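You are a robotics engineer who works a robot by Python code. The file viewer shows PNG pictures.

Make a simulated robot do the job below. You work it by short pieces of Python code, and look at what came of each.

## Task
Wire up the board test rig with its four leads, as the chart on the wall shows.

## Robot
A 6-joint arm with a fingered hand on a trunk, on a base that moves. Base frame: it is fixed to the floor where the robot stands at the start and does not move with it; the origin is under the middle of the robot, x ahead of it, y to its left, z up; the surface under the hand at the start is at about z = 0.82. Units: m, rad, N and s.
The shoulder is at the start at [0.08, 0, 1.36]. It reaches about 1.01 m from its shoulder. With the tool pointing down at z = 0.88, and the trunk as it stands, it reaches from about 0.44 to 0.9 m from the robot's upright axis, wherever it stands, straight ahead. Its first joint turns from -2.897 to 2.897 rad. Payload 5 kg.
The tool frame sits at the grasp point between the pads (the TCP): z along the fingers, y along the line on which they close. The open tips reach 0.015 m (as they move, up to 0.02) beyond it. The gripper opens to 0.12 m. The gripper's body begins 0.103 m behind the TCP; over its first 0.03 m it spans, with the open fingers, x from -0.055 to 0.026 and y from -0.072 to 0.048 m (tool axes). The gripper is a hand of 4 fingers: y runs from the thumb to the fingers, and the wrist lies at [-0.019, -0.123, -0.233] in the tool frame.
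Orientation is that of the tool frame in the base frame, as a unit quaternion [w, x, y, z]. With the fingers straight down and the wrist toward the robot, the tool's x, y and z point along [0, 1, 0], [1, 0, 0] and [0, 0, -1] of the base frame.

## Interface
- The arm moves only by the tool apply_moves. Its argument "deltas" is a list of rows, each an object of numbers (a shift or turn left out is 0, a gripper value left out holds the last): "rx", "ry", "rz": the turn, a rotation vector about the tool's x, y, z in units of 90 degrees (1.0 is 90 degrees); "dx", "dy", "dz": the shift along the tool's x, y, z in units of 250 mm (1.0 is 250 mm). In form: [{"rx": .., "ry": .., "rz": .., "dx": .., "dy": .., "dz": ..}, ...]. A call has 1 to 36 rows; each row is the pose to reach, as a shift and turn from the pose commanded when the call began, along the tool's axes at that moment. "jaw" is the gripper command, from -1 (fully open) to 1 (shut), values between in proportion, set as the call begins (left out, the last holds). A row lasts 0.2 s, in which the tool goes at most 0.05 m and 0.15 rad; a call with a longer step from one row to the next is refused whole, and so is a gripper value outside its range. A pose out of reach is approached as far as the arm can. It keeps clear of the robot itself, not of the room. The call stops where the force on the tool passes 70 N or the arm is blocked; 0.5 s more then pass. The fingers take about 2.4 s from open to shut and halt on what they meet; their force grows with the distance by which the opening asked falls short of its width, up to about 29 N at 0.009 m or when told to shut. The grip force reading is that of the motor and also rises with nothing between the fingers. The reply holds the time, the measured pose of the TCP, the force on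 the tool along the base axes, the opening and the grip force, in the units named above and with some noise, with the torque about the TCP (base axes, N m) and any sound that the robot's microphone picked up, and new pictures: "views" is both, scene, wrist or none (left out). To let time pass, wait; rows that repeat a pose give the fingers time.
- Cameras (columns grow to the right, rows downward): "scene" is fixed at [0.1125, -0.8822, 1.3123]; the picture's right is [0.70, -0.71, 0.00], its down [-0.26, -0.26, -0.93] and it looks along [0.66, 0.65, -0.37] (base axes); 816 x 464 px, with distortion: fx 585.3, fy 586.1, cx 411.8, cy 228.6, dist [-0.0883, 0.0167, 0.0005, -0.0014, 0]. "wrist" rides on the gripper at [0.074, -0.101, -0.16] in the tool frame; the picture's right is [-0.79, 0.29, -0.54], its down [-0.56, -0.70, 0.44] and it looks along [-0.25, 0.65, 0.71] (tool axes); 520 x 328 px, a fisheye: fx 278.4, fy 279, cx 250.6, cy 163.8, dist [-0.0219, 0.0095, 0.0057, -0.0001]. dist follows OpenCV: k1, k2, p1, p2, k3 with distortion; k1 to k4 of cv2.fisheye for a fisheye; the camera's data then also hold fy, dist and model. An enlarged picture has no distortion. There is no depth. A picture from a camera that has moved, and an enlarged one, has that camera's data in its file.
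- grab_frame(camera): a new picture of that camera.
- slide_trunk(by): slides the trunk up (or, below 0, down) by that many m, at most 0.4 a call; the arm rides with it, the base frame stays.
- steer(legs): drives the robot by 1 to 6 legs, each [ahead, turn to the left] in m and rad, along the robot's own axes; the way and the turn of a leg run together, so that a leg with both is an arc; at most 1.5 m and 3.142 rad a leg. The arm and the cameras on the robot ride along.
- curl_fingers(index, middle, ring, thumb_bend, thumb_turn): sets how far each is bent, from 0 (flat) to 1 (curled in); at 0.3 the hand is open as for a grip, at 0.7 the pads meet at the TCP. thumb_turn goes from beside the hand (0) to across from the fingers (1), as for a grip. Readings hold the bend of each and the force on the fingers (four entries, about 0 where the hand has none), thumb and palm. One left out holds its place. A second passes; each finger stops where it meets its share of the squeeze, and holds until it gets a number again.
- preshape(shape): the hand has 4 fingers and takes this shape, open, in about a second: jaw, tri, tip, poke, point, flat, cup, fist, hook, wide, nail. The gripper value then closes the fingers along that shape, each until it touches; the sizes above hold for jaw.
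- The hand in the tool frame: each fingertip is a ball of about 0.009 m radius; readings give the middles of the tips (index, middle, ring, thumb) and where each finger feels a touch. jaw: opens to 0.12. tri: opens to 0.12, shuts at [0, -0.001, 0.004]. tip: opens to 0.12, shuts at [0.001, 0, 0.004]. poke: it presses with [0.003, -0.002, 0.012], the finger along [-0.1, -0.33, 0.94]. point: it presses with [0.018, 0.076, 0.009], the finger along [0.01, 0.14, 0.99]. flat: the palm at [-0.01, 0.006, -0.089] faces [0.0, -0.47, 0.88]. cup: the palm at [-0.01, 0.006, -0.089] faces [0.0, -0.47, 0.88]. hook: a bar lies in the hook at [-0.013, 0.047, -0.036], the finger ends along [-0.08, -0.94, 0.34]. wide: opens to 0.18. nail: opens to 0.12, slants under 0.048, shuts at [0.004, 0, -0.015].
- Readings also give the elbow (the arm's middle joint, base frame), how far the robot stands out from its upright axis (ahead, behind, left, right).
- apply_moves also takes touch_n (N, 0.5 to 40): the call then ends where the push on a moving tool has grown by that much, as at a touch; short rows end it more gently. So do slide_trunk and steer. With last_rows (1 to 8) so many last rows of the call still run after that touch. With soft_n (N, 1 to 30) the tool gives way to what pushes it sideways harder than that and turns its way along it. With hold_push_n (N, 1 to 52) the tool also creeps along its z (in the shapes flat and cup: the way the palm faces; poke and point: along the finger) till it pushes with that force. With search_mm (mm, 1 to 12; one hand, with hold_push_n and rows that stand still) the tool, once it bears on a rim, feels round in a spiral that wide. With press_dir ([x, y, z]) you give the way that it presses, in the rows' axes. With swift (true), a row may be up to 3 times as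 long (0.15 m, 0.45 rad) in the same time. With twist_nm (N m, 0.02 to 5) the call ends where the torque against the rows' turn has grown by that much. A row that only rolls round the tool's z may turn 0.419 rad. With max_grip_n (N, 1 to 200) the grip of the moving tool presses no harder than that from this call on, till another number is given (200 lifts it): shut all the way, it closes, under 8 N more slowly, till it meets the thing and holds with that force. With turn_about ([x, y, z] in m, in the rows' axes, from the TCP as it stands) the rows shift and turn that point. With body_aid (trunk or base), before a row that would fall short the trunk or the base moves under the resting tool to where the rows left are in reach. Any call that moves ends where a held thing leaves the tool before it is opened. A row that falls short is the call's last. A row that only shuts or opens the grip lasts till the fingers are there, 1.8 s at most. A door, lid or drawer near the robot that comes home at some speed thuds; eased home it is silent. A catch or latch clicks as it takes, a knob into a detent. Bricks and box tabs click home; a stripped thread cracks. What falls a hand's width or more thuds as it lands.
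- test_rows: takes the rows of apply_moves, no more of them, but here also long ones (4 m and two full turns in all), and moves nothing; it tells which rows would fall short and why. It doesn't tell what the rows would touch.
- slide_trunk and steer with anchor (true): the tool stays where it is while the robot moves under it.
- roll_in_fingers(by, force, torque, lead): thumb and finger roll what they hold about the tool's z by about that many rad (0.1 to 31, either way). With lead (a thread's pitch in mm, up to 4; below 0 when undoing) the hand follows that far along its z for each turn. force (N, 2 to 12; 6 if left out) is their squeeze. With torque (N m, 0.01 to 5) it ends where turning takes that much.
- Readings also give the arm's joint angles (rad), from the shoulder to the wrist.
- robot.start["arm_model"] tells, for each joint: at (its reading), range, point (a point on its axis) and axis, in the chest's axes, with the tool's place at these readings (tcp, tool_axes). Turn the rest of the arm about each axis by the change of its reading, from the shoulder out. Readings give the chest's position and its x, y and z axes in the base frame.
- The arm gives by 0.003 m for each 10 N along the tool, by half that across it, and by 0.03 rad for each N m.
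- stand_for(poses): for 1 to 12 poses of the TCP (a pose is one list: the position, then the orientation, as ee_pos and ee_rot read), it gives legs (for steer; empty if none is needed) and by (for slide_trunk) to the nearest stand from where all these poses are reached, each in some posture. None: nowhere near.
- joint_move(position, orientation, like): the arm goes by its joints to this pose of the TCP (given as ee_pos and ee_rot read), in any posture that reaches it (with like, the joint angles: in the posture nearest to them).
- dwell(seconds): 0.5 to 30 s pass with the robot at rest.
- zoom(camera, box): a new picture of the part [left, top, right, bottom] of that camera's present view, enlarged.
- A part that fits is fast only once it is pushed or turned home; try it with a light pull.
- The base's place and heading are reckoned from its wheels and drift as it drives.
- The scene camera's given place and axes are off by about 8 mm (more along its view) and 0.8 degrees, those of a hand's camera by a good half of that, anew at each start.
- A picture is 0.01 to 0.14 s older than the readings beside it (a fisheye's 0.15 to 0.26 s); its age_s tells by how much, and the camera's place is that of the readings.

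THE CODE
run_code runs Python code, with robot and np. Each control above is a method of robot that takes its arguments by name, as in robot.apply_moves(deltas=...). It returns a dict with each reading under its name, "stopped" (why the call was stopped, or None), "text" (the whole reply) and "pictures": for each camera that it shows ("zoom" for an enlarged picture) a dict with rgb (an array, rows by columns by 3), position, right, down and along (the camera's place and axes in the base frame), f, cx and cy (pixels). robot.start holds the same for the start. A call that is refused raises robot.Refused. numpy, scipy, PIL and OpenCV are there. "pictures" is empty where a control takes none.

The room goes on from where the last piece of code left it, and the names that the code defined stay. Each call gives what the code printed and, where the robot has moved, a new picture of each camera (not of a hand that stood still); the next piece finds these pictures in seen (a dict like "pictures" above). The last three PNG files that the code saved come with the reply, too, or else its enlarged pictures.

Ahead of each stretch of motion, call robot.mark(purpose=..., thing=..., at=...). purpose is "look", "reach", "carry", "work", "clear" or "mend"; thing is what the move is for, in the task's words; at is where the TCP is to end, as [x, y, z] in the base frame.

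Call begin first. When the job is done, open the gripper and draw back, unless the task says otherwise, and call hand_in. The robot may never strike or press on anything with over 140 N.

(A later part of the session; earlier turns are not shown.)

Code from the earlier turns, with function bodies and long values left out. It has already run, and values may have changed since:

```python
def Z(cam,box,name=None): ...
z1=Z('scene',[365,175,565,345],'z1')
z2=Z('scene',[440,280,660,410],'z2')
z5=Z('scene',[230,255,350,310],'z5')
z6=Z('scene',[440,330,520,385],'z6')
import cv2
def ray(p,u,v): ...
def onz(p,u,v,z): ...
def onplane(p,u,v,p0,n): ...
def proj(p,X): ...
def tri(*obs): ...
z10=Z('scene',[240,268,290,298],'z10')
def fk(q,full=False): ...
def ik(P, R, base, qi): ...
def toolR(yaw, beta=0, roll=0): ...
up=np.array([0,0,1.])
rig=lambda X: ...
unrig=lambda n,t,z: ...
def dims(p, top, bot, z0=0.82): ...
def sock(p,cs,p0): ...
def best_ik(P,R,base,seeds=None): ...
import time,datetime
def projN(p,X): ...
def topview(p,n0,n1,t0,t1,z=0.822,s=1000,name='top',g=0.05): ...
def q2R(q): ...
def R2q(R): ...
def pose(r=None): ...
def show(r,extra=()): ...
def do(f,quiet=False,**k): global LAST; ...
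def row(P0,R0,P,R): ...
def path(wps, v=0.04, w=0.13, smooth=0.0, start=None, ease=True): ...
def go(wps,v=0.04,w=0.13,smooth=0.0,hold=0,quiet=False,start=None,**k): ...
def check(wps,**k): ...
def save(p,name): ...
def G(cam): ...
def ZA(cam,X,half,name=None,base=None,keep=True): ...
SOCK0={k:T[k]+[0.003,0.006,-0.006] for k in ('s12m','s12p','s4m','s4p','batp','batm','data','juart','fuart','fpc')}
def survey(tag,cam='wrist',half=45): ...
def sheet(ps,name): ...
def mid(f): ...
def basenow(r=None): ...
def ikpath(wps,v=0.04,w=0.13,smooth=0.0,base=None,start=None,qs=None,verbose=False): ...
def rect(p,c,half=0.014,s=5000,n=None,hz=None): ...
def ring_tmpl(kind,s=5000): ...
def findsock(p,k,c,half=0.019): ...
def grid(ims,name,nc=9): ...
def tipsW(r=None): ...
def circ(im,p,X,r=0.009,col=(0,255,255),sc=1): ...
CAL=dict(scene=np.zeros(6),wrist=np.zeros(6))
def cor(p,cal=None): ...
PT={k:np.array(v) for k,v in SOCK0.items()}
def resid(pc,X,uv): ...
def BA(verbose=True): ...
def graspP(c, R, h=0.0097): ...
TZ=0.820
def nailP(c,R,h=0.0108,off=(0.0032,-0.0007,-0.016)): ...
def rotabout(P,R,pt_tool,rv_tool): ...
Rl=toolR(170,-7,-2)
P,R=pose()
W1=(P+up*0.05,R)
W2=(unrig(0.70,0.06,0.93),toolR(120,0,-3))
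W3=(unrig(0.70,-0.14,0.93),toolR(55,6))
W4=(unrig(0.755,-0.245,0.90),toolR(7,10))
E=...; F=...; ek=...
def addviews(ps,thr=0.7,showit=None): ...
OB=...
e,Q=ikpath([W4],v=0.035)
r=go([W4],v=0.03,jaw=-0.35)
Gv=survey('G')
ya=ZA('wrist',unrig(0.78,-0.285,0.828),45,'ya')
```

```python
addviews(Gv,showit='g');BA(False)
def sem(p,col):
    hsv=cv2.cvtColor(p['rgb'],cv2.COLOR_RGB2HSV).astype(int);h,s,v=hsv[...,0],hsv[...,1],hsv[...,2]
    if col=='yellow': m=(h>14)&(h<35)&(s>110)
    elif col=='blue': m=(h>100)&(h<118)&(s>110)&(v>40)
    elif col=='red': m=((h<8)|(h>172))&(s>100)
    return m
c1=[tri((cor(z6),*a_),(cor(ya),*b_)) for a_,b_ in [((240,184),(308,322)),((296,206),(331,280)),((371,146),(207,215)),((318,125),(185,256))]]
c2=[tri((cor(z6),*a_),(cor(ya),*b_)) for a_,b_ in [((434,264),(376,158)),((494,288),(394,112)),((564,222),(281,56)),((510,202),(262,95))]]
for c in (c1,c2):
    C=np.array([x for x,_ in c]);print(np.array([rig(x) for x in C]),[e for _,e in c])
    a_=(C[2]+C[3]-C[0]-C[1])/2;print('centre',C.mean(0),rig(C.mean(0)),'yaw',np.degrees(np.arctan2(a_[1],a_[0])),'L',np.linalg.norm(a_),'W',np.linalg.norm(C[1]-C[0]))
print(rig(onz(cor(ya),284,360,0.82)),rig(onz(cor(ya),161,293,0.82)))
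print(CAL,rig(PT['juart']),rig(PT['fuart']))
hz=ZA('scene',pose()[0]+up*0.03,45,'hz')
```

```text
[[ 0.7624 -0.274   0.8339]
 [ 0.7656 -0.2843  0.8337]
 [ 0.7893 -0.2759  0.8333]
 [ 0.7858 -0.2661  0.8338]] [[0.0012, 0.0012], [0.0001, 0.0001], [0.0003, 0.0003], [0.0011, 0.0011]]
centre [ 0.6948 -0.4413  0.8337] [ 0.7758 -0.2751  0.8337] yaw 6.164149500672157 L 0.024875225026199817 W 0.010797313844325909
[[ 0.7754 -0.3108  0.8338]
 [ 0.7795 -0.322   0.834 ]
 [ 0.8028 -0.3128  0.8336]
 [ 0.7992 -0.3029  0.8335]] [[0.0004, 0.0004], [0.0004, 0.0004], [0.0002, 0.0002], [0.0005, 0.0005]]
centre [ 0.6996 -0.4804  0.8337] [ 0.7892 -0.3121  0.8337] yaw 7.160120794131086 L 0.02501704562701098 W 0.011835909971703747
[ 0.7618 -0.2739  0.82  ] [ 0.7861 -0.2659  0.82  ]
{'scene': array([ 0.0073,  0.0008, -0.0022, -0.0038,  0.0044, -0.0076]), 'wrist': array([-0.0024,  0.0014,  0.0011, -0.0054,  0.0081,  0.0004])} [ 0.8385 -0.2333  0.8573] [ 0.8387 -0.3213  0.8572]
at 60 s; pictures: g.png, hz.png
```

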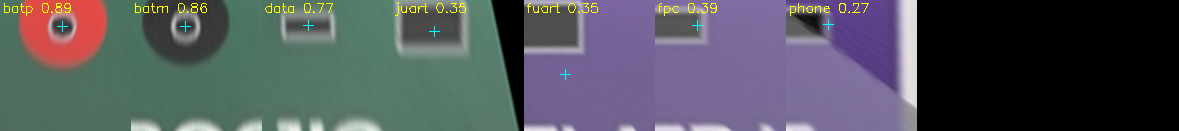

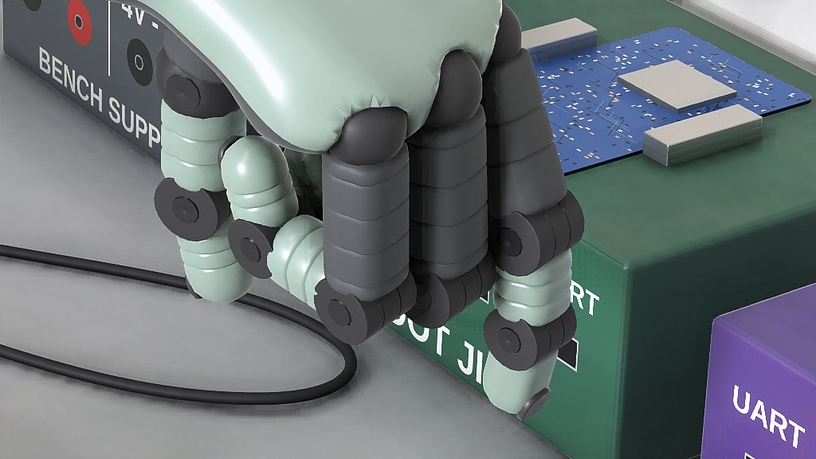

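```python
OB=[o for o in OB if not any(o[0] is g for g in Gv)]
addviews(Gv,thr=0.62,showit='g');BA()
def frame(c,hd):
    a_=np.array([np.cos(np.radians(hd)),np.sin(np.radians(hd)),0]);return np.array([c[0],c[1],TZ]),a_,np.cross(up,a_)
c0,ax,lf=frame([0.6948,-0.4413],6.5)
Rt=toolR(6.5,5,5);print('thumb up?',(Rt@[0,-1,0])[2])
itip=np.array([0.0003,0.0497,0.0046])
ball=lambda s,h:(c0-ax*0.001+lf*s+up*h-Rt@itip,Rt)
wp=[ball(-0.0185,0.045),ball(-0.0185,0.024)]
e,_=ikpath(wp+[ball(0.004,0.0135)],v=0.02)
if e<1e-3:
    robot.mark(purpose='reach',thing='yellow lead plug',at=ball(-0.0185,0.0137)[0].tolist())
    r=go(wp,v=0.02,smooth=0.8,quiet=True)
    r=go([ball(-0.0185,0.0137)],v=0.005,touch_n=2);print(r['fingertips']);print([(t-c0)@np.c_[ax,lf,up] for t in tipsW()])
    a=ZA('wrist',c0+up*0.01,45,'a');b=ZA('scene',c0+up*0.015,30,'b')
```

```text
scene [ 0.0073  0.0006 -0.0024 -0.0041  0.0044 -0.0074] [0.002  0.0027 0.0025 0.0028 0.0018 0.003 ]
wrist [-0.0024  0.0012  0.0013 -0.0062  0.0081  0.0004] [0.0007 0.0006 0.0007 0.0019 0.0019 0.001 ]
rms 0.36 max 1.1 known [1.  1.9 0.8 1.1 1. ]
batm [ 0.8385 -0.1453  0.8572] [0.0006 0.0005 0.001 ]
batp [ 0.8384 -0.1033  0.8572] [0.0006 0.0005 0.001 ]
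data [ 0.8385 -0.1913  0.8573] [0.0006 0.0005 0.001 ]
fpc [ 0.8387 -0.3695  0.8572] [0.0007 0.0007 0.001 ]
fuart [ 0.8387 -0.3214  0.8572] [0.0007 0.0006 0.001 ]
juart [ 0.8386 -0.2333  0.8572] [0.0006 0.0005 0.001 ]
k1tip [0.6539 0.0734 0.8263] [0.0009 0.0008 0.0011]
k2tip [0.6887 0.0931 0.8263] [0.001  0.0009 0.0011]
phone [ 0.8387 -0.4175  0.8572] [0.0008 0.0009 0.001 ]
r1boot [0.6188 0.664  0.8267] [0.0008 0.0007 0.0011]
r1tip [0.6371 0.6179 0.8254] [0.0007 0.0008 0.0009]
s12m [0.838  0.0952 0.8574] [0.0008 0.0008 0.001 ]
s12p [0.8381 0.0573 0.8574] [0.0007 0.0007 0.001 ]
s4m [0.8382 0.0135 0.8573] [0.0007 0.0006 0.001 ]
s4p [ 0.8382 -0.0245  0.8574] [0.0007 0.0005 0.001 ]
thumb up? 0.08715574274765818
rows 6 maxerr 0.0000 qmin [ 0.48  0.74  0.    1.21 -0.41 -1.62  0.86] qmax [ 0.51  0.79  0.    1.39 -0.4  -1.58  0.91] maxstep 0.09
t 62.0 stop None rig [ 0.7645 -0.2471  0.8424] F(rig) [-0.4  0.1  0. ] M [-0.01, 0.0, 0.01] open 0.0841 grip 0.1 q [0.513, 0.775, 0.0, 1.189, -0.398, -1.557, 0.899]
   > joints allow a turn about the tool's z of: [0.698, -1.92]
[[0.0003, 0.0494, 0.0046], [-0.0106, -0.0047, -0.0555], [-0.0328, -0.0075, -0.0664], [0.0002, -0.051, 0.0038]]
[array([-0.0007, -0.0186,  0.0134]), array([-0.0168,  0.0299,  0.077 ]), array([-0.0399,  0.0318,  0.0861]), array([-0.0009,  0.0813,  0.0233])]
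at 62 s; pictures: scene, wrist, g.png, a.png, b.png
```

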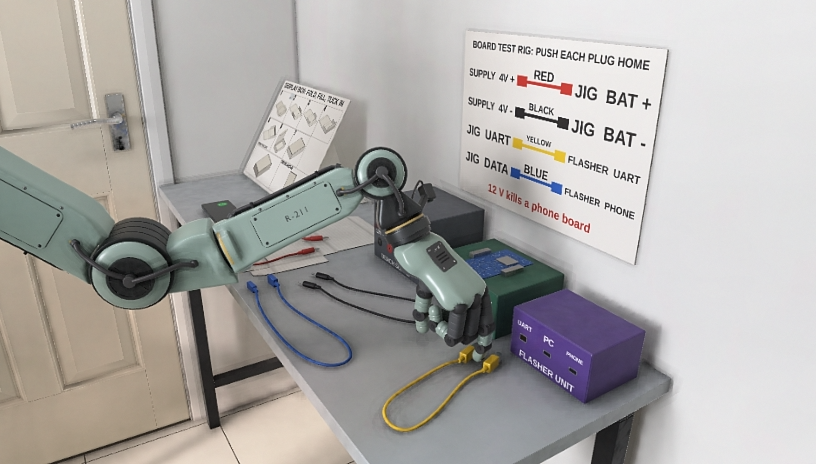

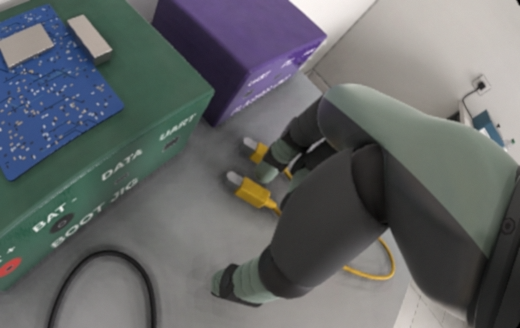

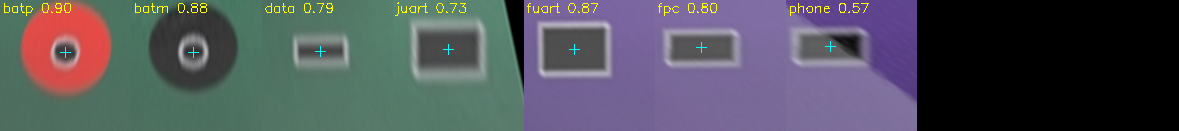

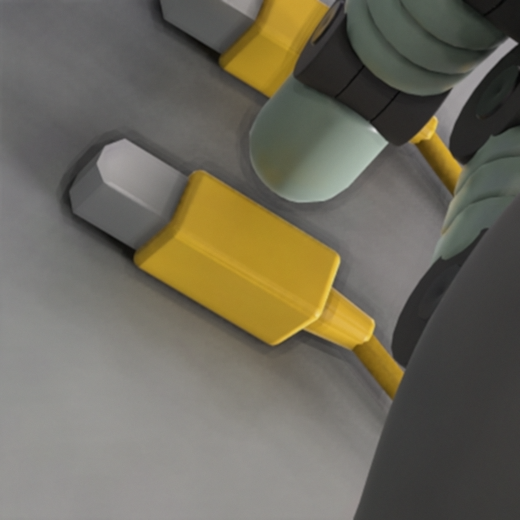

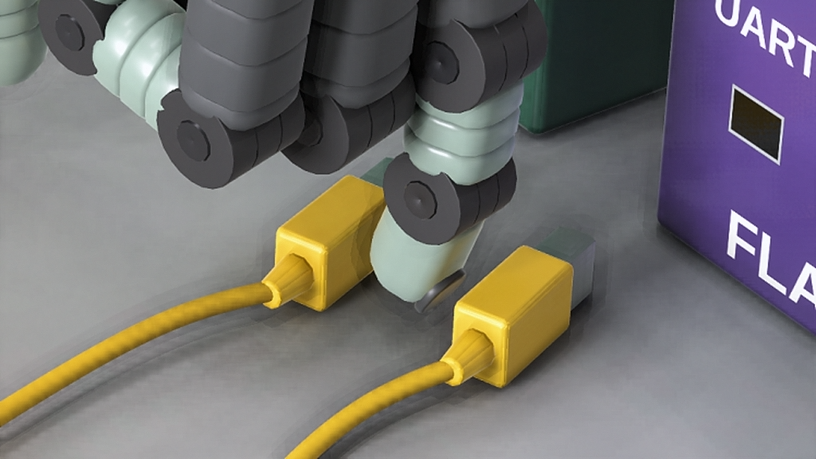

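```python
robot.mark(purpose='work',thing='yellow lead plug',at=ball(0.003,0.0215)[0].tolist())
r=go([ball(-0.0150,0.0135),ball(-0.010,0.0165),ball(-0.004,0.0195),ball(0.003,0.0215)],v=0.004,touch_n=4)
print([(t-c0)@np.c_[ax,lf,up] for t in tipsW()][0],r['finger forces'])
a=ZA('wrist',c0+up*0.01+lf*0.01,45,'a');b=ZA('scene',c0+up*0.015,30,'b')
```

```text
t 64.0 stop None rig [ 0.7559 -0.2253  0.8493] F(rig) [0.1 0.5 0.2] M [-0.02, -0.02, -0.01] open 0.0842 grip 0.0 q [0.48, 0.744, 0.0, 1.269, -0.419, -1.613, 0.904]
   > touch: [[-0.0016, 0.0466, 0.0134], -, -, -]
   > joints allow a turn about the tool's z of: [0.873, -2.094]
[-0.0016  0.0047  0.0205] [0.3, 0.1, 0.0, 0.0, 0.0, 0.0]
at 64 s; pictures: scene, wrist, a.png, b.png
```

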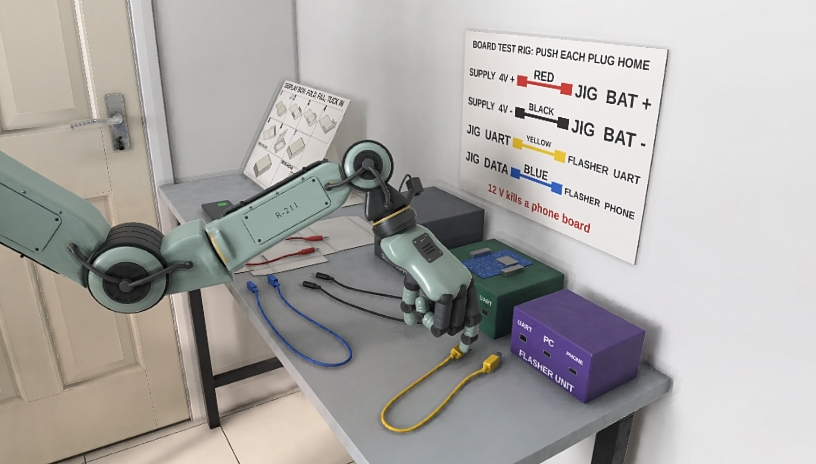

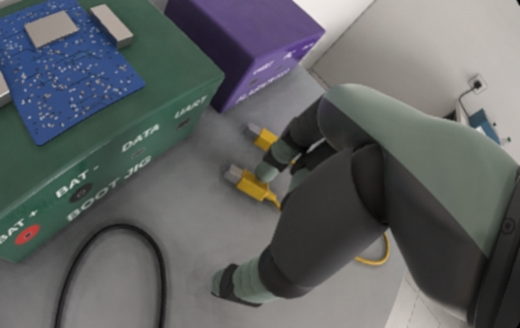

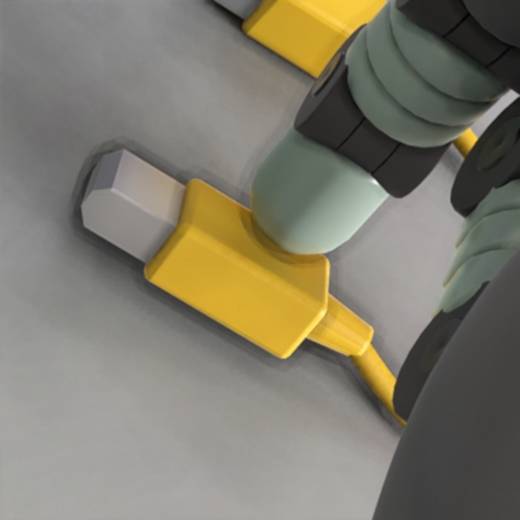

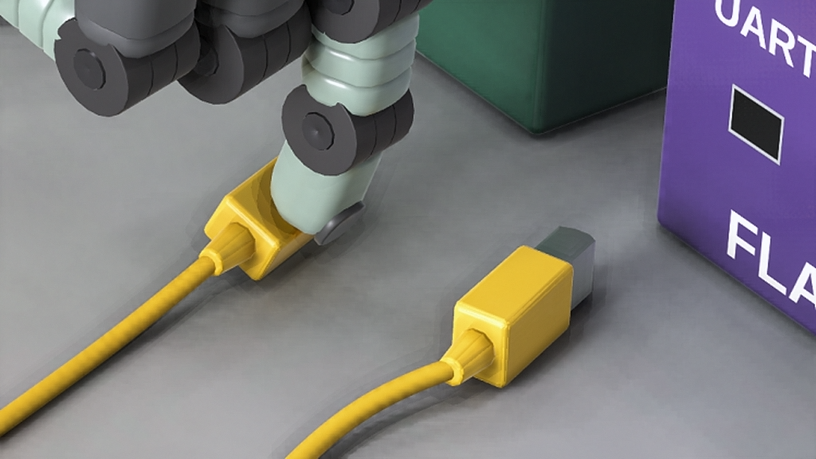

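```python
P,R=pose()
r=go([(P+up*0.004+lf*0.001,R)],v=0.002)
print([(t-c0)@np.c_[ax,lf,up] for t in tipsW()][0],r['finger forces'])
a=ZA('wrist',c0+up*0.01+lf*0.015,45,'a');b=ZA('scene',c0+up*0.015,30,'b')
```

```text
t 65.0 stop None rig [ 0.7562 -0.2242  0.8524] F(rig) [-0.7  0.1 -0.2] M [-0.01, 0.0, -0.01] open 0.0842 grip 0.2 q [0.478, 0.747, 0.0, 1.274, -0.419, -1.621, 0.902]
   > joints allow a turn about the tool's z of: [0.873, -2.269]
[-0.0009  0.0056  0.0237] [0.1, 0.1, 0.0, 0.1, 0.0, 0.0]
at 65 s; pictures: scene, wrist, a.png, b.png
```

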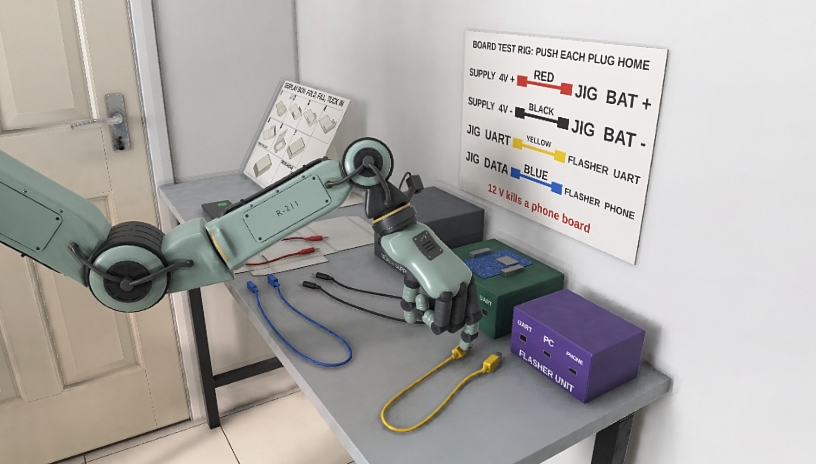

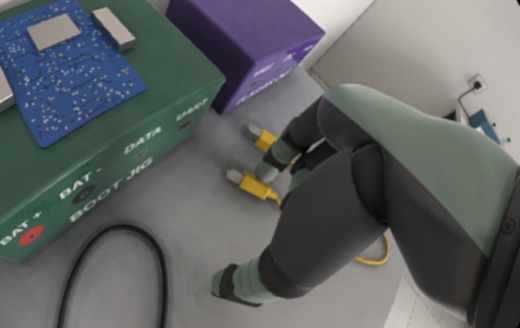

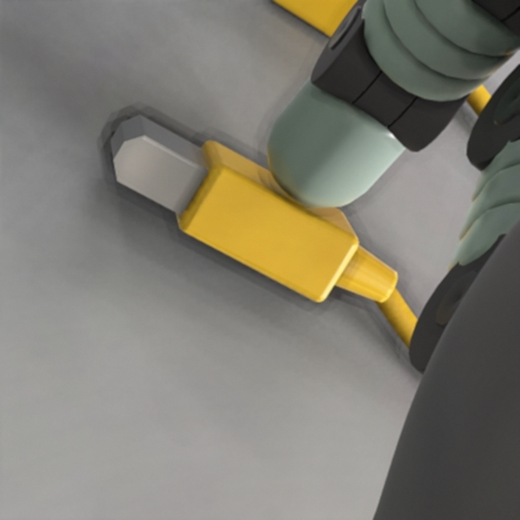

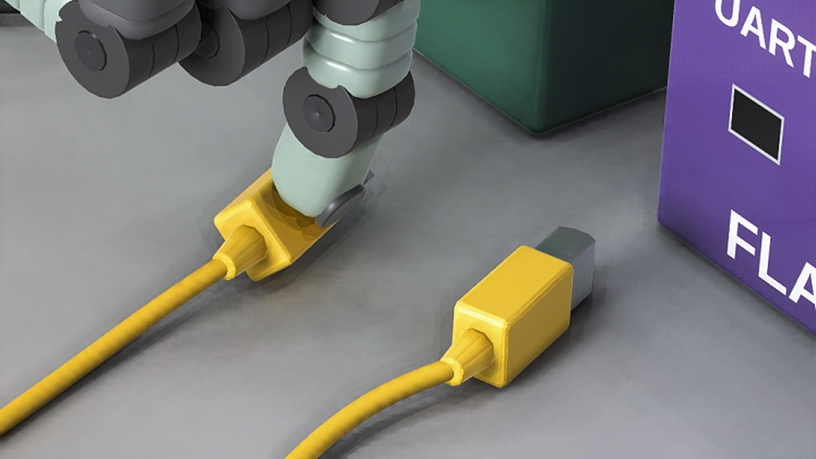

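```python
loc=lambda X:(X-c0)@np.c_[ax,lf,up]
for a_,b_ in [((213,220),(322,304)),((249,197),(359,245))]:
    X,e=tri((cor(b),*a_),(cor(a),*b_));print(loc(X),e)
Xr=X
for uv in [(213,220),(249,197),(292,258),(254,282)]: print(loc(onplane(cor(b),*uv,Xr,ax)))
print(loc(onz(cor(a),217,163,Xr[2])))
```

```text
[-0.0135  0.0201  0.0101] [0.0003, 0.0003]
[-0.0128  0.0126  0.0181] [0.0002, 0.0002]
[-0.0128  0.0209  0.0094]
[-0.0128  0.0128  0.018 ]
[-0.0128  0.0024  0.0085]
[-0.0128  0.0108 -0.0006]
[0.0128 0.0133 0.0181]
at 65 s; pictures: none, as the robot has not moved
```

```python
def ballat(s,h,x=0.0):
    P,R=pose();t=tipsW()[0];l=loc(t);return (P+ax*(x)+lf*(s-l[1])+up*(h-l[2]),R)
r=go([ballat(0.011,0.0238),ballat(0.017,0.0215)],v=0.003,touch_n=3)
print(loc(tipsW()[0]),r['finger forces'])
a=ZA('wrist',c0+up*0.01+lf*0.02,45);b=ZA('scene',c0+up*0.015+lf*0.01,26)
sheet([a,b],'ab')
```

```text
t 66.6 stop None rig [ 0.7519 -0.2147  0.8514] F(rig) [-0.4 -0.7  0.2] M [-0.02, -0.06, -0.01] open 0.0842 grip 0.0 q [0.464, 0.728, 0.0, 1.306, -0.426, -1.639, 0.908]
   > touch: [[0.0032, 0.0549, 0.0147], -, -, -]
   > joints allow a turn about the tool's z of: [0.873, -2.269]
[-0.0018  0.016   0.0227] [0.5, 0.1, 0.0, 0.0, 0.0, 0.1]
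at 68 s; pictures: scene, wrist, ab.png
```

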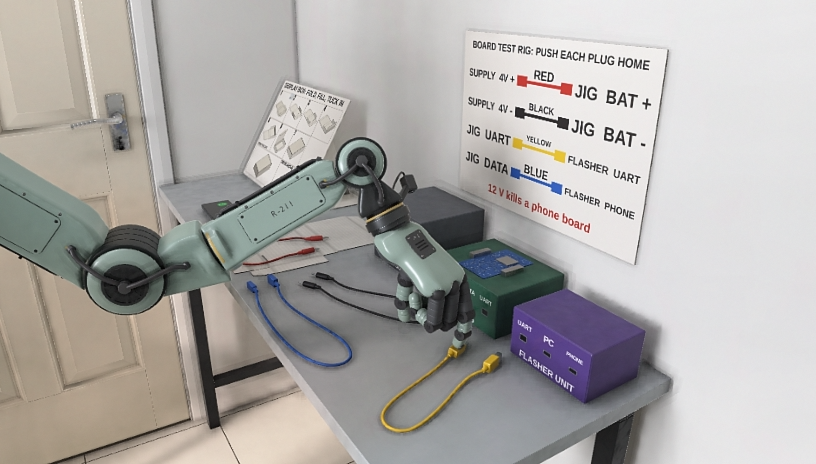

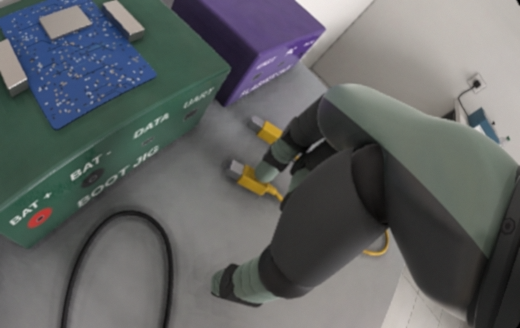

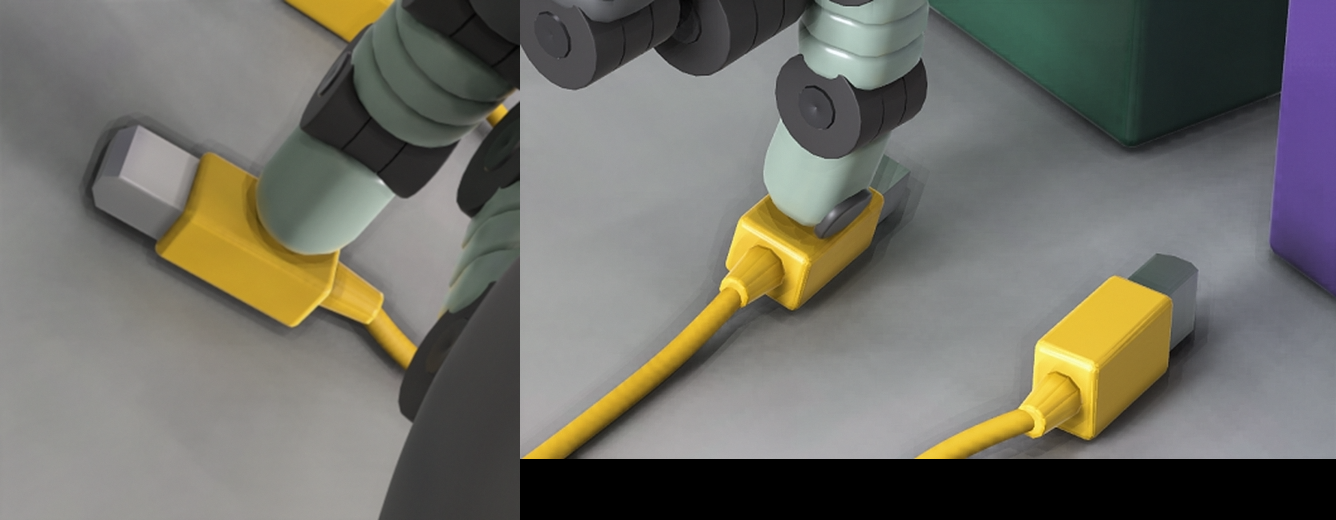

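```python
def rearface(b,uvs,X0,axis):
    C=np.array([loc(onplane(cor(b),*uv,X0,axis)) for uv in uvs]);print(C);d=C[0]-C[1];print('tilt',np.degrees(np.arctan2(d[2],d[1])))
rearface(b,[(220,220),(291,257),(275,311),(204,272)],c0-ax*0.0128,ax)
r=go([ballat(0.022,0.0227)],v=0.002,touch_n=3)
print(loc(tipsW()[0]),r['finger forces'])
a=ZA('wrist',c0+up*0.01+lf*0.02,45);b=ZA('scene',c0+up*0.015+lf*0.01,26)
sheet([a,b],'ab')
```

```text
[[-0.0128  0.0243  0.0131]
 [-0.0128  0.0098  0.0118]
 [-0.0128  0.0125 -0.0001]
 [-0.0128  0.0271  0.0016]]
tilt 5.184234435054873
t 69.5 stop None rig [ 0.7496 -0.2087  0.8515] F(rig) [-0.7 -0.4  0.6] M [-0.06, 0.02, -0.02] open 0.0846 grip 0.1 q [0.457, 0.719, 0.0, 1.323, -0.428, -1.648, 0.909]
   > touch: [[-0.0021, 0.0536, 0.0143], -, -, -]
   > joints allow a turn about the tool's z of: [0.873, -2.269]
[-0.0011  0.0224  0.0212] [0.5, 0.1, 0.0, 0.0, 0.0, 0.0]
at 70 s; pictures: scene, wrist, ab.png
```

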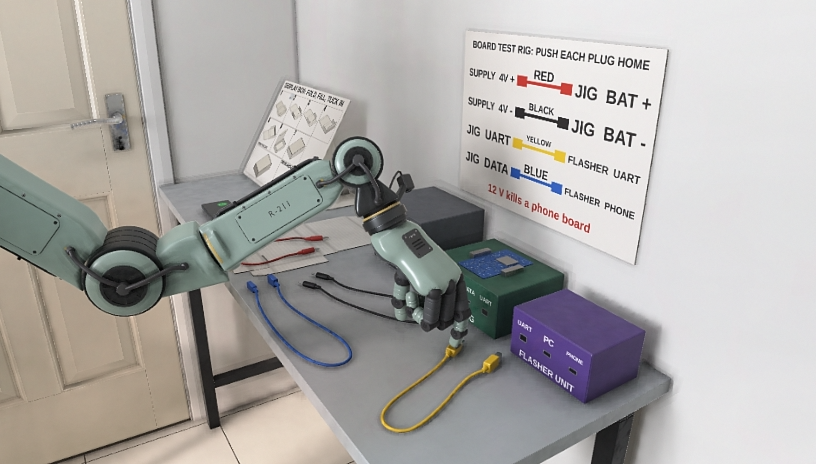

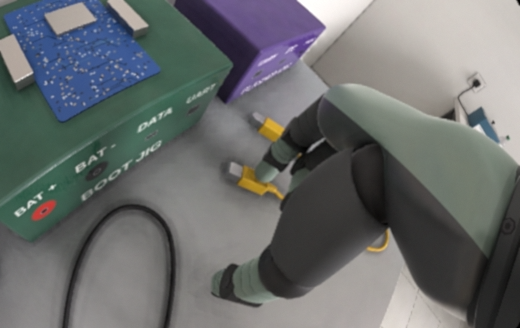

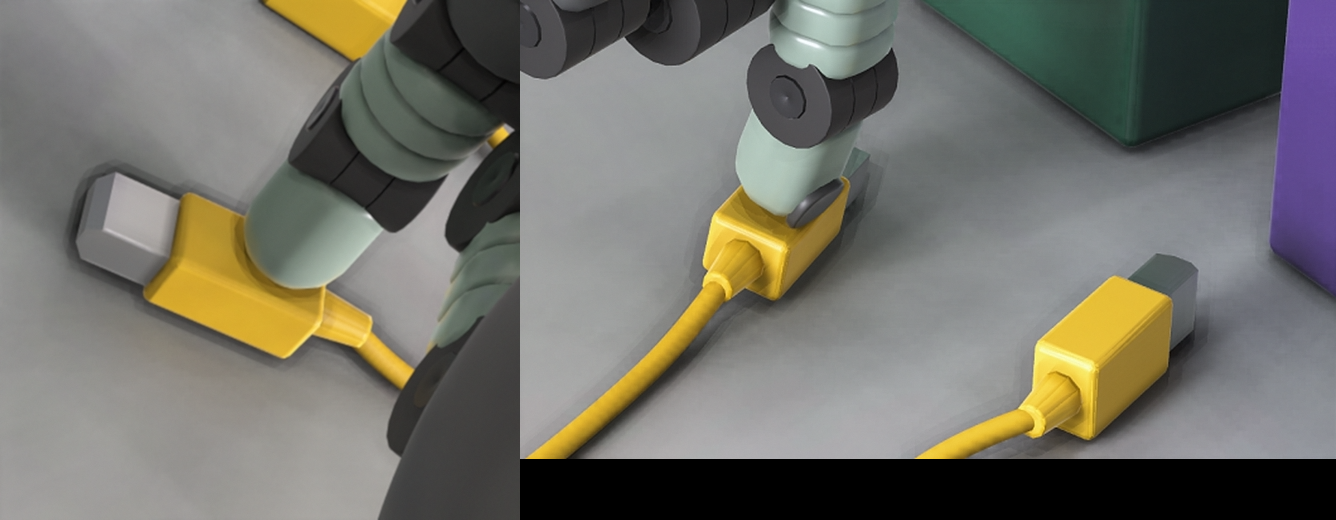

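```python
P,R=pose()
r=go([(P+up*0.0035,R)],v=0.0012)
print(loc(tipsW()[0]),r['finger forces'])
a=ZA('wrist',c0+up*0.01+lf*0.02,45);b=ZA('scene',c0+up*0.015+lf*0.01,26)
sheet([a,b],'ab')
```

```text
t 70.7 stop None rig [ 0.7495 -0.2077  0.8544] F(rig) [-0.4 -0.4  0. ] M [0.01, 0.0, 0.02] open 0.0847 grip 0.0 q [0.456, 0.721, 0.0, 1.328, -0.428, -1.656, 0.908]
   > joints allow a turn about the tool's z of: [0.873, -2.269]
[-0.0009  0.0233  0.0241] [0.0, 0.1, 0.1, 0.0, 0.1, 0.1]
at 71 s; pictures: scene, wrist, ab.png
```

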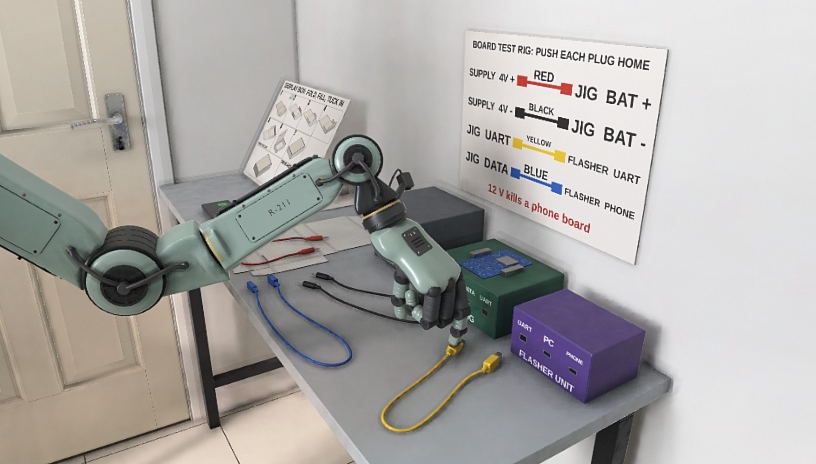

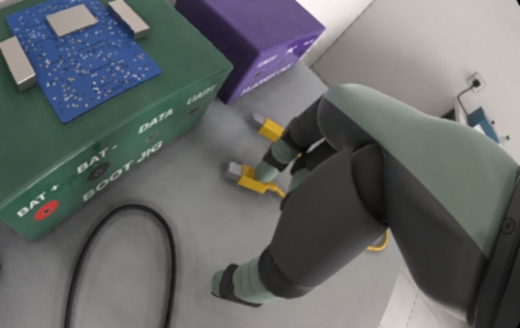

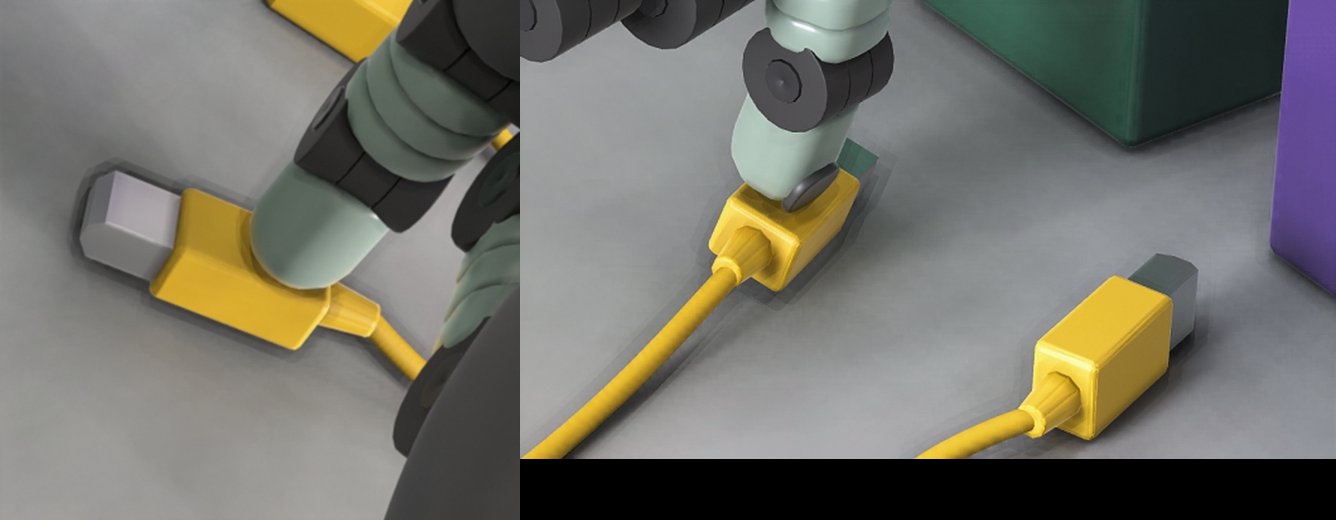

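```python
rearface(b,[(206,205),(281,245),(259,292),(188,252)],c0-ax*0.0128,ax)
import os,sys
print(os.cpu_count(),sys.version)
import scipy;print(scipy.__version__,np.__version__)
t0=time.time();x=np.random.rand(2000).astype(np.float32)
for i in range(20000): y=np.sqrt(x*x+1)*x
print((time.time()-t0)/20000/4)
```

```text
[[-0.0128  0.0272  0.0149]
 [-0.0128  0.0119  0.0133]
 [-0.0128  0.0159  0.0023]
 [-0.0128  0.0305  0.0041]]
tilt 5.889549893305683
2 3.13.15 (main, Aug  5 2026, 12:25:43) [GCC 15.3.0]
1.16.1 2.3.5
2.5859832763671873e-06
at 71 s; pictures: none, as the robot has not moved
```

```python
P,R=pose()
r=go([(P+up*0.012,R)],v=0.0015)
print(loc(tipsW()[0]),r['finger forces'])
a=ZA('wrist',c0+up*0.01+lf*0.02,45);b=ZA('scene',c0+up*0.015+lf*0.01,26)
sheet([a,b],'ab')
```

```text
t 72.9 stop None rig [ 0.749  -0.2082  0.8657] F(rig) [-0.2 -0.5  0.6] M [-0.02, 0.0, 0.0] open 0.0847 grip 0.0 q [0.457, 0.733, 0.0, 1.342, -0.429, -1.679, 0.897]
   > joints allow a turn about the tool's z of: [0.873, -2.269]
[-0.0017  0.023   0.0355] [0.1, 0.0, 0.1, 0.1, 0.0, 0.0]
at 73 s; pictures: scene, wrist, ab.png
```

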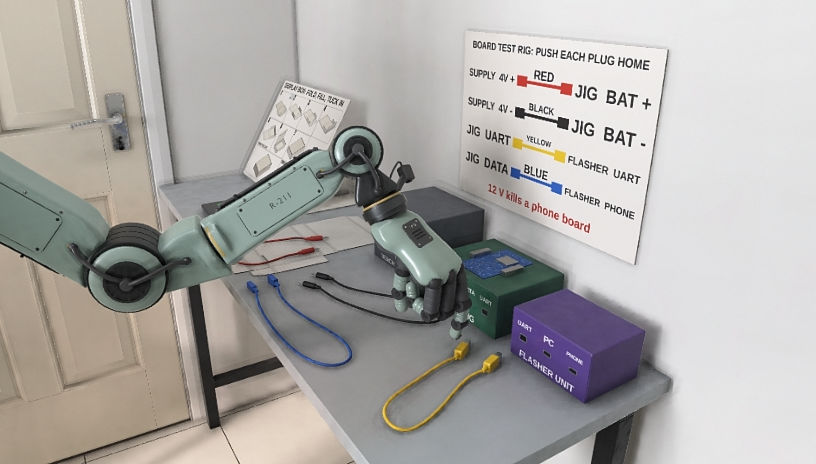

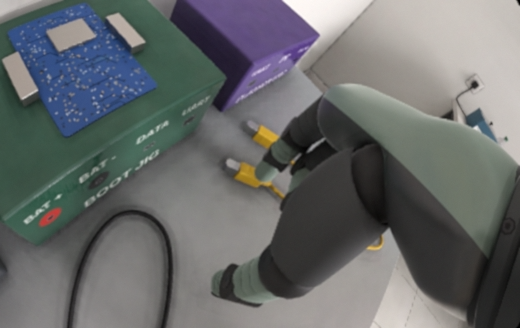

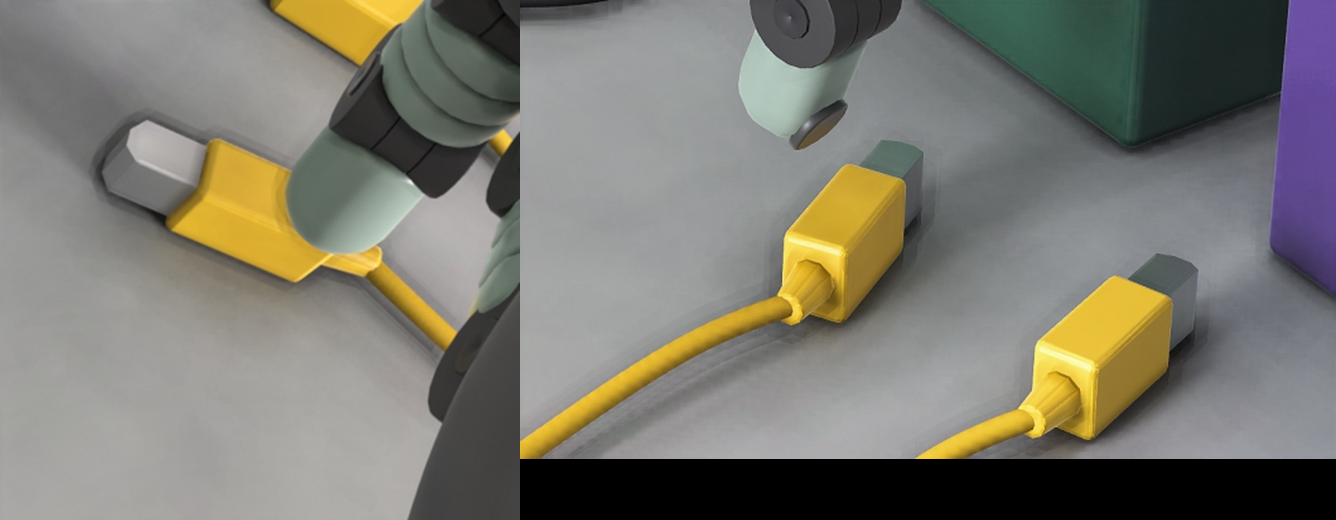

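```python
f32=np.float32
def simroll(TR,pr,w=12.,hh=15.,steps_per=300,rec=False,close_steps=500):
    # TR: (N,K,4) knots: index ball s,h, hand roll (deg, thumb up), opening. s grows toward the thumb. mm; force unit = plug weight
    N,K,_=TR.shape;TR=TR.astype(f32)
    x=np.zeros(N,f32);y=np.full(N,hh/2-0.12,f32);th=np.zeros(N,f32);vx=x.copy();vy=x.copy();om=x.copy()
    a=f32(w/2-1);b=f32(hh/2-1);I=f32((w*w+hh*hh)/12*1.5);k=f32(4);kt=f32(3);dt=f32(0.22);cd=f32(0.9)
    CX=np.array([a,-a,-a,a],f32)[:,None];CY=np.array([b,b,-b,-b],f32)[:,None]
    ft=np.zeros((8,N),f32);prev=None;R_=[]
    mu=np.stack([pr['mp'],pr['mn'],pr['mp'],pr['mn']]+[pr['mt']]*4).astype(f32)
    sg=np.array([1,1,-1,-1],f32)[:,None];rad=np.array([9,0.85,9,0.85],f32)[:,None]
    sl=np.radians(np.stack([pr['si'],pr['si'],pr['st'],pr['st']])).astype(f32)
    un=pr['un'].astype(f32)-f32(0.85)
    U0=np.stack([0*un,un,0*un,un]);V0=np.array([0,8.65,0,8.65],f32)[:,None];LEN=np.array([18,12,23,12],f32)[:,None]
    ar=np.arange(N);closed=np.zeros(N,f32);tot=(K-1)*steps_per+close_steps;peak=np.zeros(N,f32)
    for it in range(tot):
        if it<(K-1)*steps_per:
            j=it//steps_per;u=f32((it%steps_per+1)/steps_per);T=TR[:,j]*(1-u)+TR[:,j+1]*u;si_,hi_,ro,o=T.T;ro=np.radians(ro);cr,sr=np.cos(ro),np.sin(ro);D=o+18
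            si0,hi0,D0=si_,hi_,D
        else:
            closed+=np.where(fn[:2].sum(0).clip(max=9)+fn[2:4].sum(0).clip(max=9)<10,f32(0.022),f32(0))
            si_=si0+closed*cr;hi_=hi0+closed*sr;D=np.maximum(D0-2*closed,18)
        bx=np.stack([si_,si_,si_+D*cr-pr['dz']*sr,si_+D*cr-pr['dz']*sr])+pr['es'];by=np.stack([hi_,hi_,hi_+D*sr+pr['dz']*cr,hi_+D*sr+pr['dz']*cr])+pr['eh']
        an=sl+sg*ro;sa,ca=np.sin(an),np.cos(an);ux=sg*sa;uy=-ca
        px=bx+U0*ux-V0*sg*ca;py=by+U0*uy-V0*sa
        lift=np.maximum(0,0.85-np.minimum(py[1],py[3]));py=py+lift
        cur=(px,py,ro)
        if prev is None: prev=cur
        fvx=(px-prev[0])/dt;fvy=(py-prev[1])/dt;fom=(ro-prev[2])/dt;prev=cur
        c,s=np.cos(th),np.sin(th) # th>0: top goes toward +s
        cx=x+CX*c+CY*s;cy=y-CX*s+CY*c
        # capsule front end against the rectangle
        lx=(px-x)*c-(py-y)*s;ly=(px-x)*s+(py-y)*c;qx=lx.clip(-a,a);qy=ly.clip(-b,b)
        Qx=x+qx*c+qy*s;Qy=y-qx*s+qy*c;dx=Qx-px;dy=Qy-py;d2=dx*dx+dy*dy
        for i in range(4):
            ex=cx[i]-px;ey=cy[i]-py;tt=(ex*ux+ey*uy).clip(-LEN,0);ex=ex-tt*ux;ey=ey-tt*uy;e2=ex*ex+ey*ey;m=e2<d2-1e-4
            d2=np.where(m,e2,d2);dx=np.where(m,ex,dx);dy=np.where(m,ey,dy);Qx=np.where(m,cx[i],Qx);Qy=np.where(m,cy[i],Qy)
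        d=np.sqrt(d2)+1e-6;nx=np.vstack([dx/d,0*cx]);ny=np.vstack([dy/d,0*cx+1]);pen=np.vstack([rad+1-d,1-cy])
        X=np.vstack([Qx,cx])-nx;Y=np.vstack([Qy,cy])-ny;rx=X-x;ry=Y-y
        rvx=vx+om*ry;rvy=vy-om*rx
        rvx[:4]-=fvx-fom*(Y[:4]-py);rvy[:4]-=fvy+fom*(X[:4]-px)
        vn=rvx*nx+rvy*ny;vt=-rvx*ny+rvy*nx
        fn=np.where(pen>0,np.maximum(k*pen*(1+0.6*pen)-cd*vn,0),0).astype(f32);lim=mu*fn
        ft=(ft-kt*vt*dt).clip(-lim,lim);f2=(ft-0.4*vt).clip(-lim,lim)
        Fx=fn*nx-f2*ny;Fy=fn*ny+f2*nx
        vx+=dt*(Fx.sum(0)-pr['kx']*x-0.25*vx);vy+=dt*(Fy.sum(0)-1+pr['lift']*np.abs(s)-0.25*vy)
        om+=dt*((Fx*ry-Fy*rx).sum(0)-pr['tau']*th/1.571-0.25*I*om)/I
        x+=dt*vx;y+=dt*vy;th+=dt*om
        if it<(K-1)*steps_per: peak=np.maximum(peak,fn[:4].sum(0))
        if rec and it%50==0: R_.append((cx.copy(),cy.copy(),px.copy(),py.copy(),ux.copy(),uy.copy(),th.copy()))
    return dict(th=np.degrees(th),x=x,y=y,fn=fn,peak=peak,rec=R_,by=(py[0]+py[2])/2,ro=np.degrees(ro),D=D)
def params(n,rng,err=0.7):
    U=lambda a,b:rng.uniform(a,b,n).astype(f32)
    return dict(mp=U(0.7,1.5),mn=U(0.3,1.2),mt=U(0.4,1.0),tau=U(7,14),kx=U(0.002,0.015),lift=U(0,0.5),si=U(65,76),st=U(77,88),un=U(7.8,9.0),dz=U(0.8,2.4),
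        es=(rng.normal(0,err,n)).astype(f32),eh=(rng.normal(0,err*0.8,n)).astype(f32))
def drawrec(res,i,name,every=3,nc=10):
    ims=[]
    for cx,cy,px,py,ux,uy,th in res['rec'][::every]:
        im=np.full((130,240,3),255,np.uint8);T=lambda s,h:(int(130-s*3),int(120-h*3))
        cv2.line(im,(0,120),(240,120),(0,0,0))
        for j,(L,r_) in enumerate(zip([18,12,23,12],[9,0.85,9,0.85])):
            cv2.line(im,T(px[j,i],py[j,i]),T(px[j,i]-L*ux[j,i],py[j,i]-L*uy[j,i]),(130,170,140) if j%2==0 else (0,0,0),int(r_*6))
        pl=np.array([T(cx[j,i],cy[j,i]) for j in range(4)]);cv2.fillPoly(im,[pl],(240,190,0));cv2.polylines(im,[pl],True,(240,190,0),6)
        cv2.putText(im,'%.0f'%np.degrees(th[i]),(2,12),0,0.45,(0,0,0));ims.append(im)
    grid(ims,name,nc)
rng=np.random.default_rng(0);n=200;pr=params(n,rng)
S1=np.array([[-18,10.6,0,36],[-14,10.8,0,36],[-8.5,13,0,36],[-3,16.5,0,36],[2,18,0,36],[0,13,0,36],[-1,10.5,0,28]],float)
t0=time.time();res=simroll(np.repeat(S1[None],n,0),pr,rec=True);print(time.time()-t0)
print(np.histogram(res['th'],bins=[-100,-10,10,30,45,60,75,85,95,200]))
drawrec(res,0,'sim',every=2,nc=6)
```

```text
2.695939064025879
(array([  4, 125,  16,  13,   2,   0,   1,  33,   6]), array([-100,  -10,   10,   30,   45,   60,   75,   85,   95,  200]))
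at 73 s; pictures: sim.png
```

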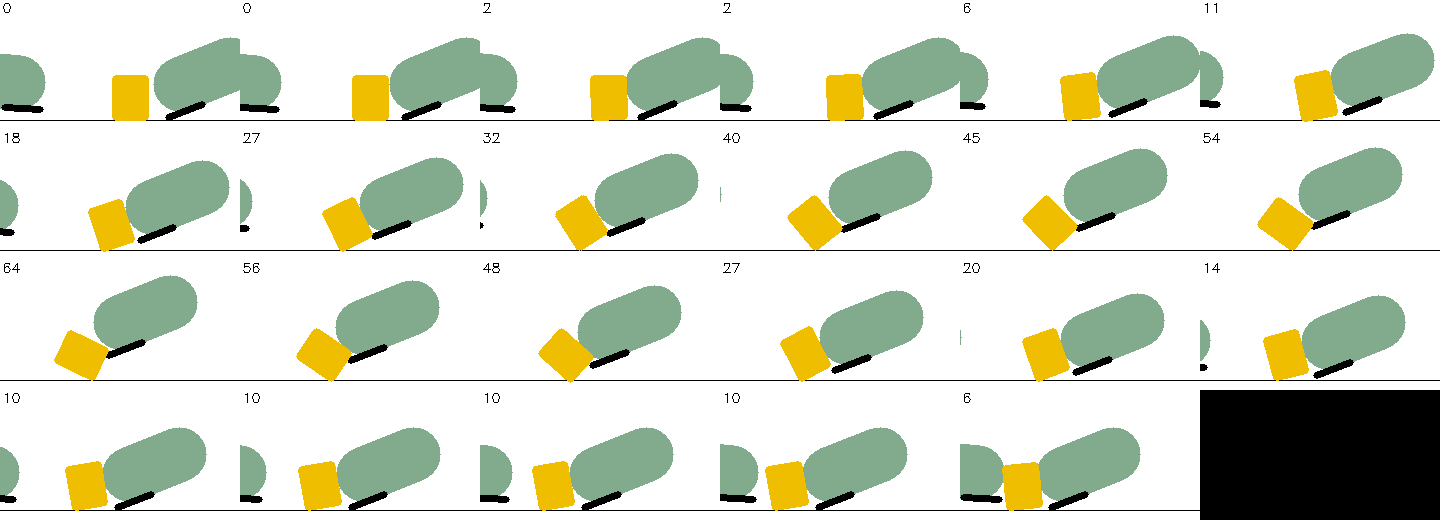

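```python
def score(res,TR):
    th=res['th'];both=(res['fn'][:2].sum(0)>2)&(res['fn'][2:4].sum(0)>2)
    ok=(th>74)&(th<102)&both
    return ok*1.0+0.5*np.exp(-((th-86)/35)**2)-0.02*np.maximum(res['peak']-12,0).clip(max=20),ok
LO=np.array([-30,9.5,-8,2.]);HI=np.array([25,32,32,45.])
def constrain(C):
    C=C.clip(LO,HI);C[:,0,0]=np.minimum(C[:,0,0],-17);C[:,-1,1]=9.5;C[:,-1,2]=C[:,-1,2].clip(-2,6)
    return C
def cem(mu,sd,gens,nc=80,ns=16,seed=0,tie=None,**kw):
    rng=np.random.default_rng(seed)
    for g in range(gens):
        C=mu+sd*rng.normal(size=(nc,)+mu.shape);C[0]=mu
        if tie: C=tie(C)
        C=constrain(C);p=params(ns,rng);pr={k:np.tile(v,nc) for k,v in p.items()}
        TR=np.repeat(C,ns,0);res=simroll(TR,pr,**kw);sc,ok=score(res,TR)
        S_=sc.reshape(nc,ns).mean(1)-0.001*np.abs(np.diff(C,axis=1)).sum((1,2));O=ok.reshape(nc,ns).mean(1)
        el=np.argsort(-S_)[:nc//6];mu=0.25*mu+0.75*C[el].mean(0);sd=0.5*sd+0.5*C[el].std(0)+0.03
        print(g,'mean %.2f elite %.2f ok(elite) %.2f ok(mu) %.2f'%(S_.mean(),S_[el].mean(),O[el].mean(),O[0]))
    return mu,sd
H0=np.array([[-18,15,12,36],[-13,17,18,30],[-5,21,22,12],[1,23,24,3],[1,20,12,3],[-4,11,25,10],[-3,9.5,2,19]],float)
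sd0=np.tile([2.5,2.5,6,3.],(7,1))
t0=time.time();muH,sdH=cem(H0,sd0,5,steps_per=250,close_steps=400);print(time.time()-t0);print(muH.round(1))
```

```text
0 mean -0.35 elite -0.13 ok(elite) 0.11 ok(mu) 0.12
1 mean -0.28 elite -0.02 ok(elite) 0.21 ok(mu) 0.06
2 mean -0.26 elite 0.00 ok(elite) 0.15 ok(mu) 0.06
3 mean -0.18 elite 0.11 ok(elite) 0.29 ok(mu) 0.31
4 mean -0.14 elite 0.07 ok(elite) 0.22 ok(mu) 0.19
12.843453407287598
[[-18.5  13.2  13.6  34.4]
 [-13.1  13.9  15.5  30.4]
 [ -4.2  18.1  22.3  12.6]
 [  0.9  21.   20.5   6. ]
 [  0.2  20.6  14.1   3.6]
 [ -6.1  10.7  24.8   8.6]
 [ -3.4   9.5  -0.8  16.4]]
at 73 s; pictures: none, as the robot has not moved
```

```python
import io,contextlib
def qcem(*a,**k):
    f=io.StringIO()
    with contextlib.redirect_stdout(f): out=cem(*a,**k)
    print(f.getvalue().strip().split('\n')[-1]);return out
t0=time.time()
muH,sdH=qcem(muH,sdH*1.2,16,nc=100,ns=16,seed=1,steps_per=250,close_steps=400);print(muH.round(1),time.time()-t0)
```

```text
15 mean 0.22 elite 0.47 ok(elite) 0.52 ok(mu) 0.38
[[-18.2  14.8  13.2  35.2]
 [-11.8  12.6  14.1  30.6]
 [ -3.9  18.   21.2  13.6]
 [  2.1  19.7  21.1   6.6]
 [  0.6  19.5  11.5   3.8]
 [ -6.4   9.9  29.2   8.3]
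 [ -3.    9.5  -1.7  15.3]] 51.07452893257141
at 73 s; pictures: none, as the robot has not moved
```

```python
def fixo(C):
    C[:,:,3]=C[:,:1,3];return C
S2=np.array([[-18,10.6,0,30],[-13,11.5,2,30],[-7,14,5,30],[-1,17,10,30],[6,17,12,30],[6,12,10,30],[6,9.5,2,30]],float)
t0=time.time()
muS,sdS=qcem(S2,np.tile([3,2.5,7,4.],(7,1)),18,nc=100,ns=16,seed=2,tie=fixo,steps_per=250,close_steps=500);print(muS.round(1),time.time()-t0)
```

```text
17 mean 0.48 elite 0.69 ok(elite) 0.55 ok(mu) 0.56
[[-19.4  10.4   0.6  30.1]
 [-14.1  10.6  -2.7  30.1]
 [ -6.5  15.2   5.2  30.1]
 [  0.6  19.5  14.6  30.1]
 [  8.   18.3  16.6  30.1]
 [  8.6  11.5  14.7  30.1]
 [  4.8   9.5   3.7  30.1]] 51.29142212867737
at 73 s; pictures: none, as the robot has not moved
```

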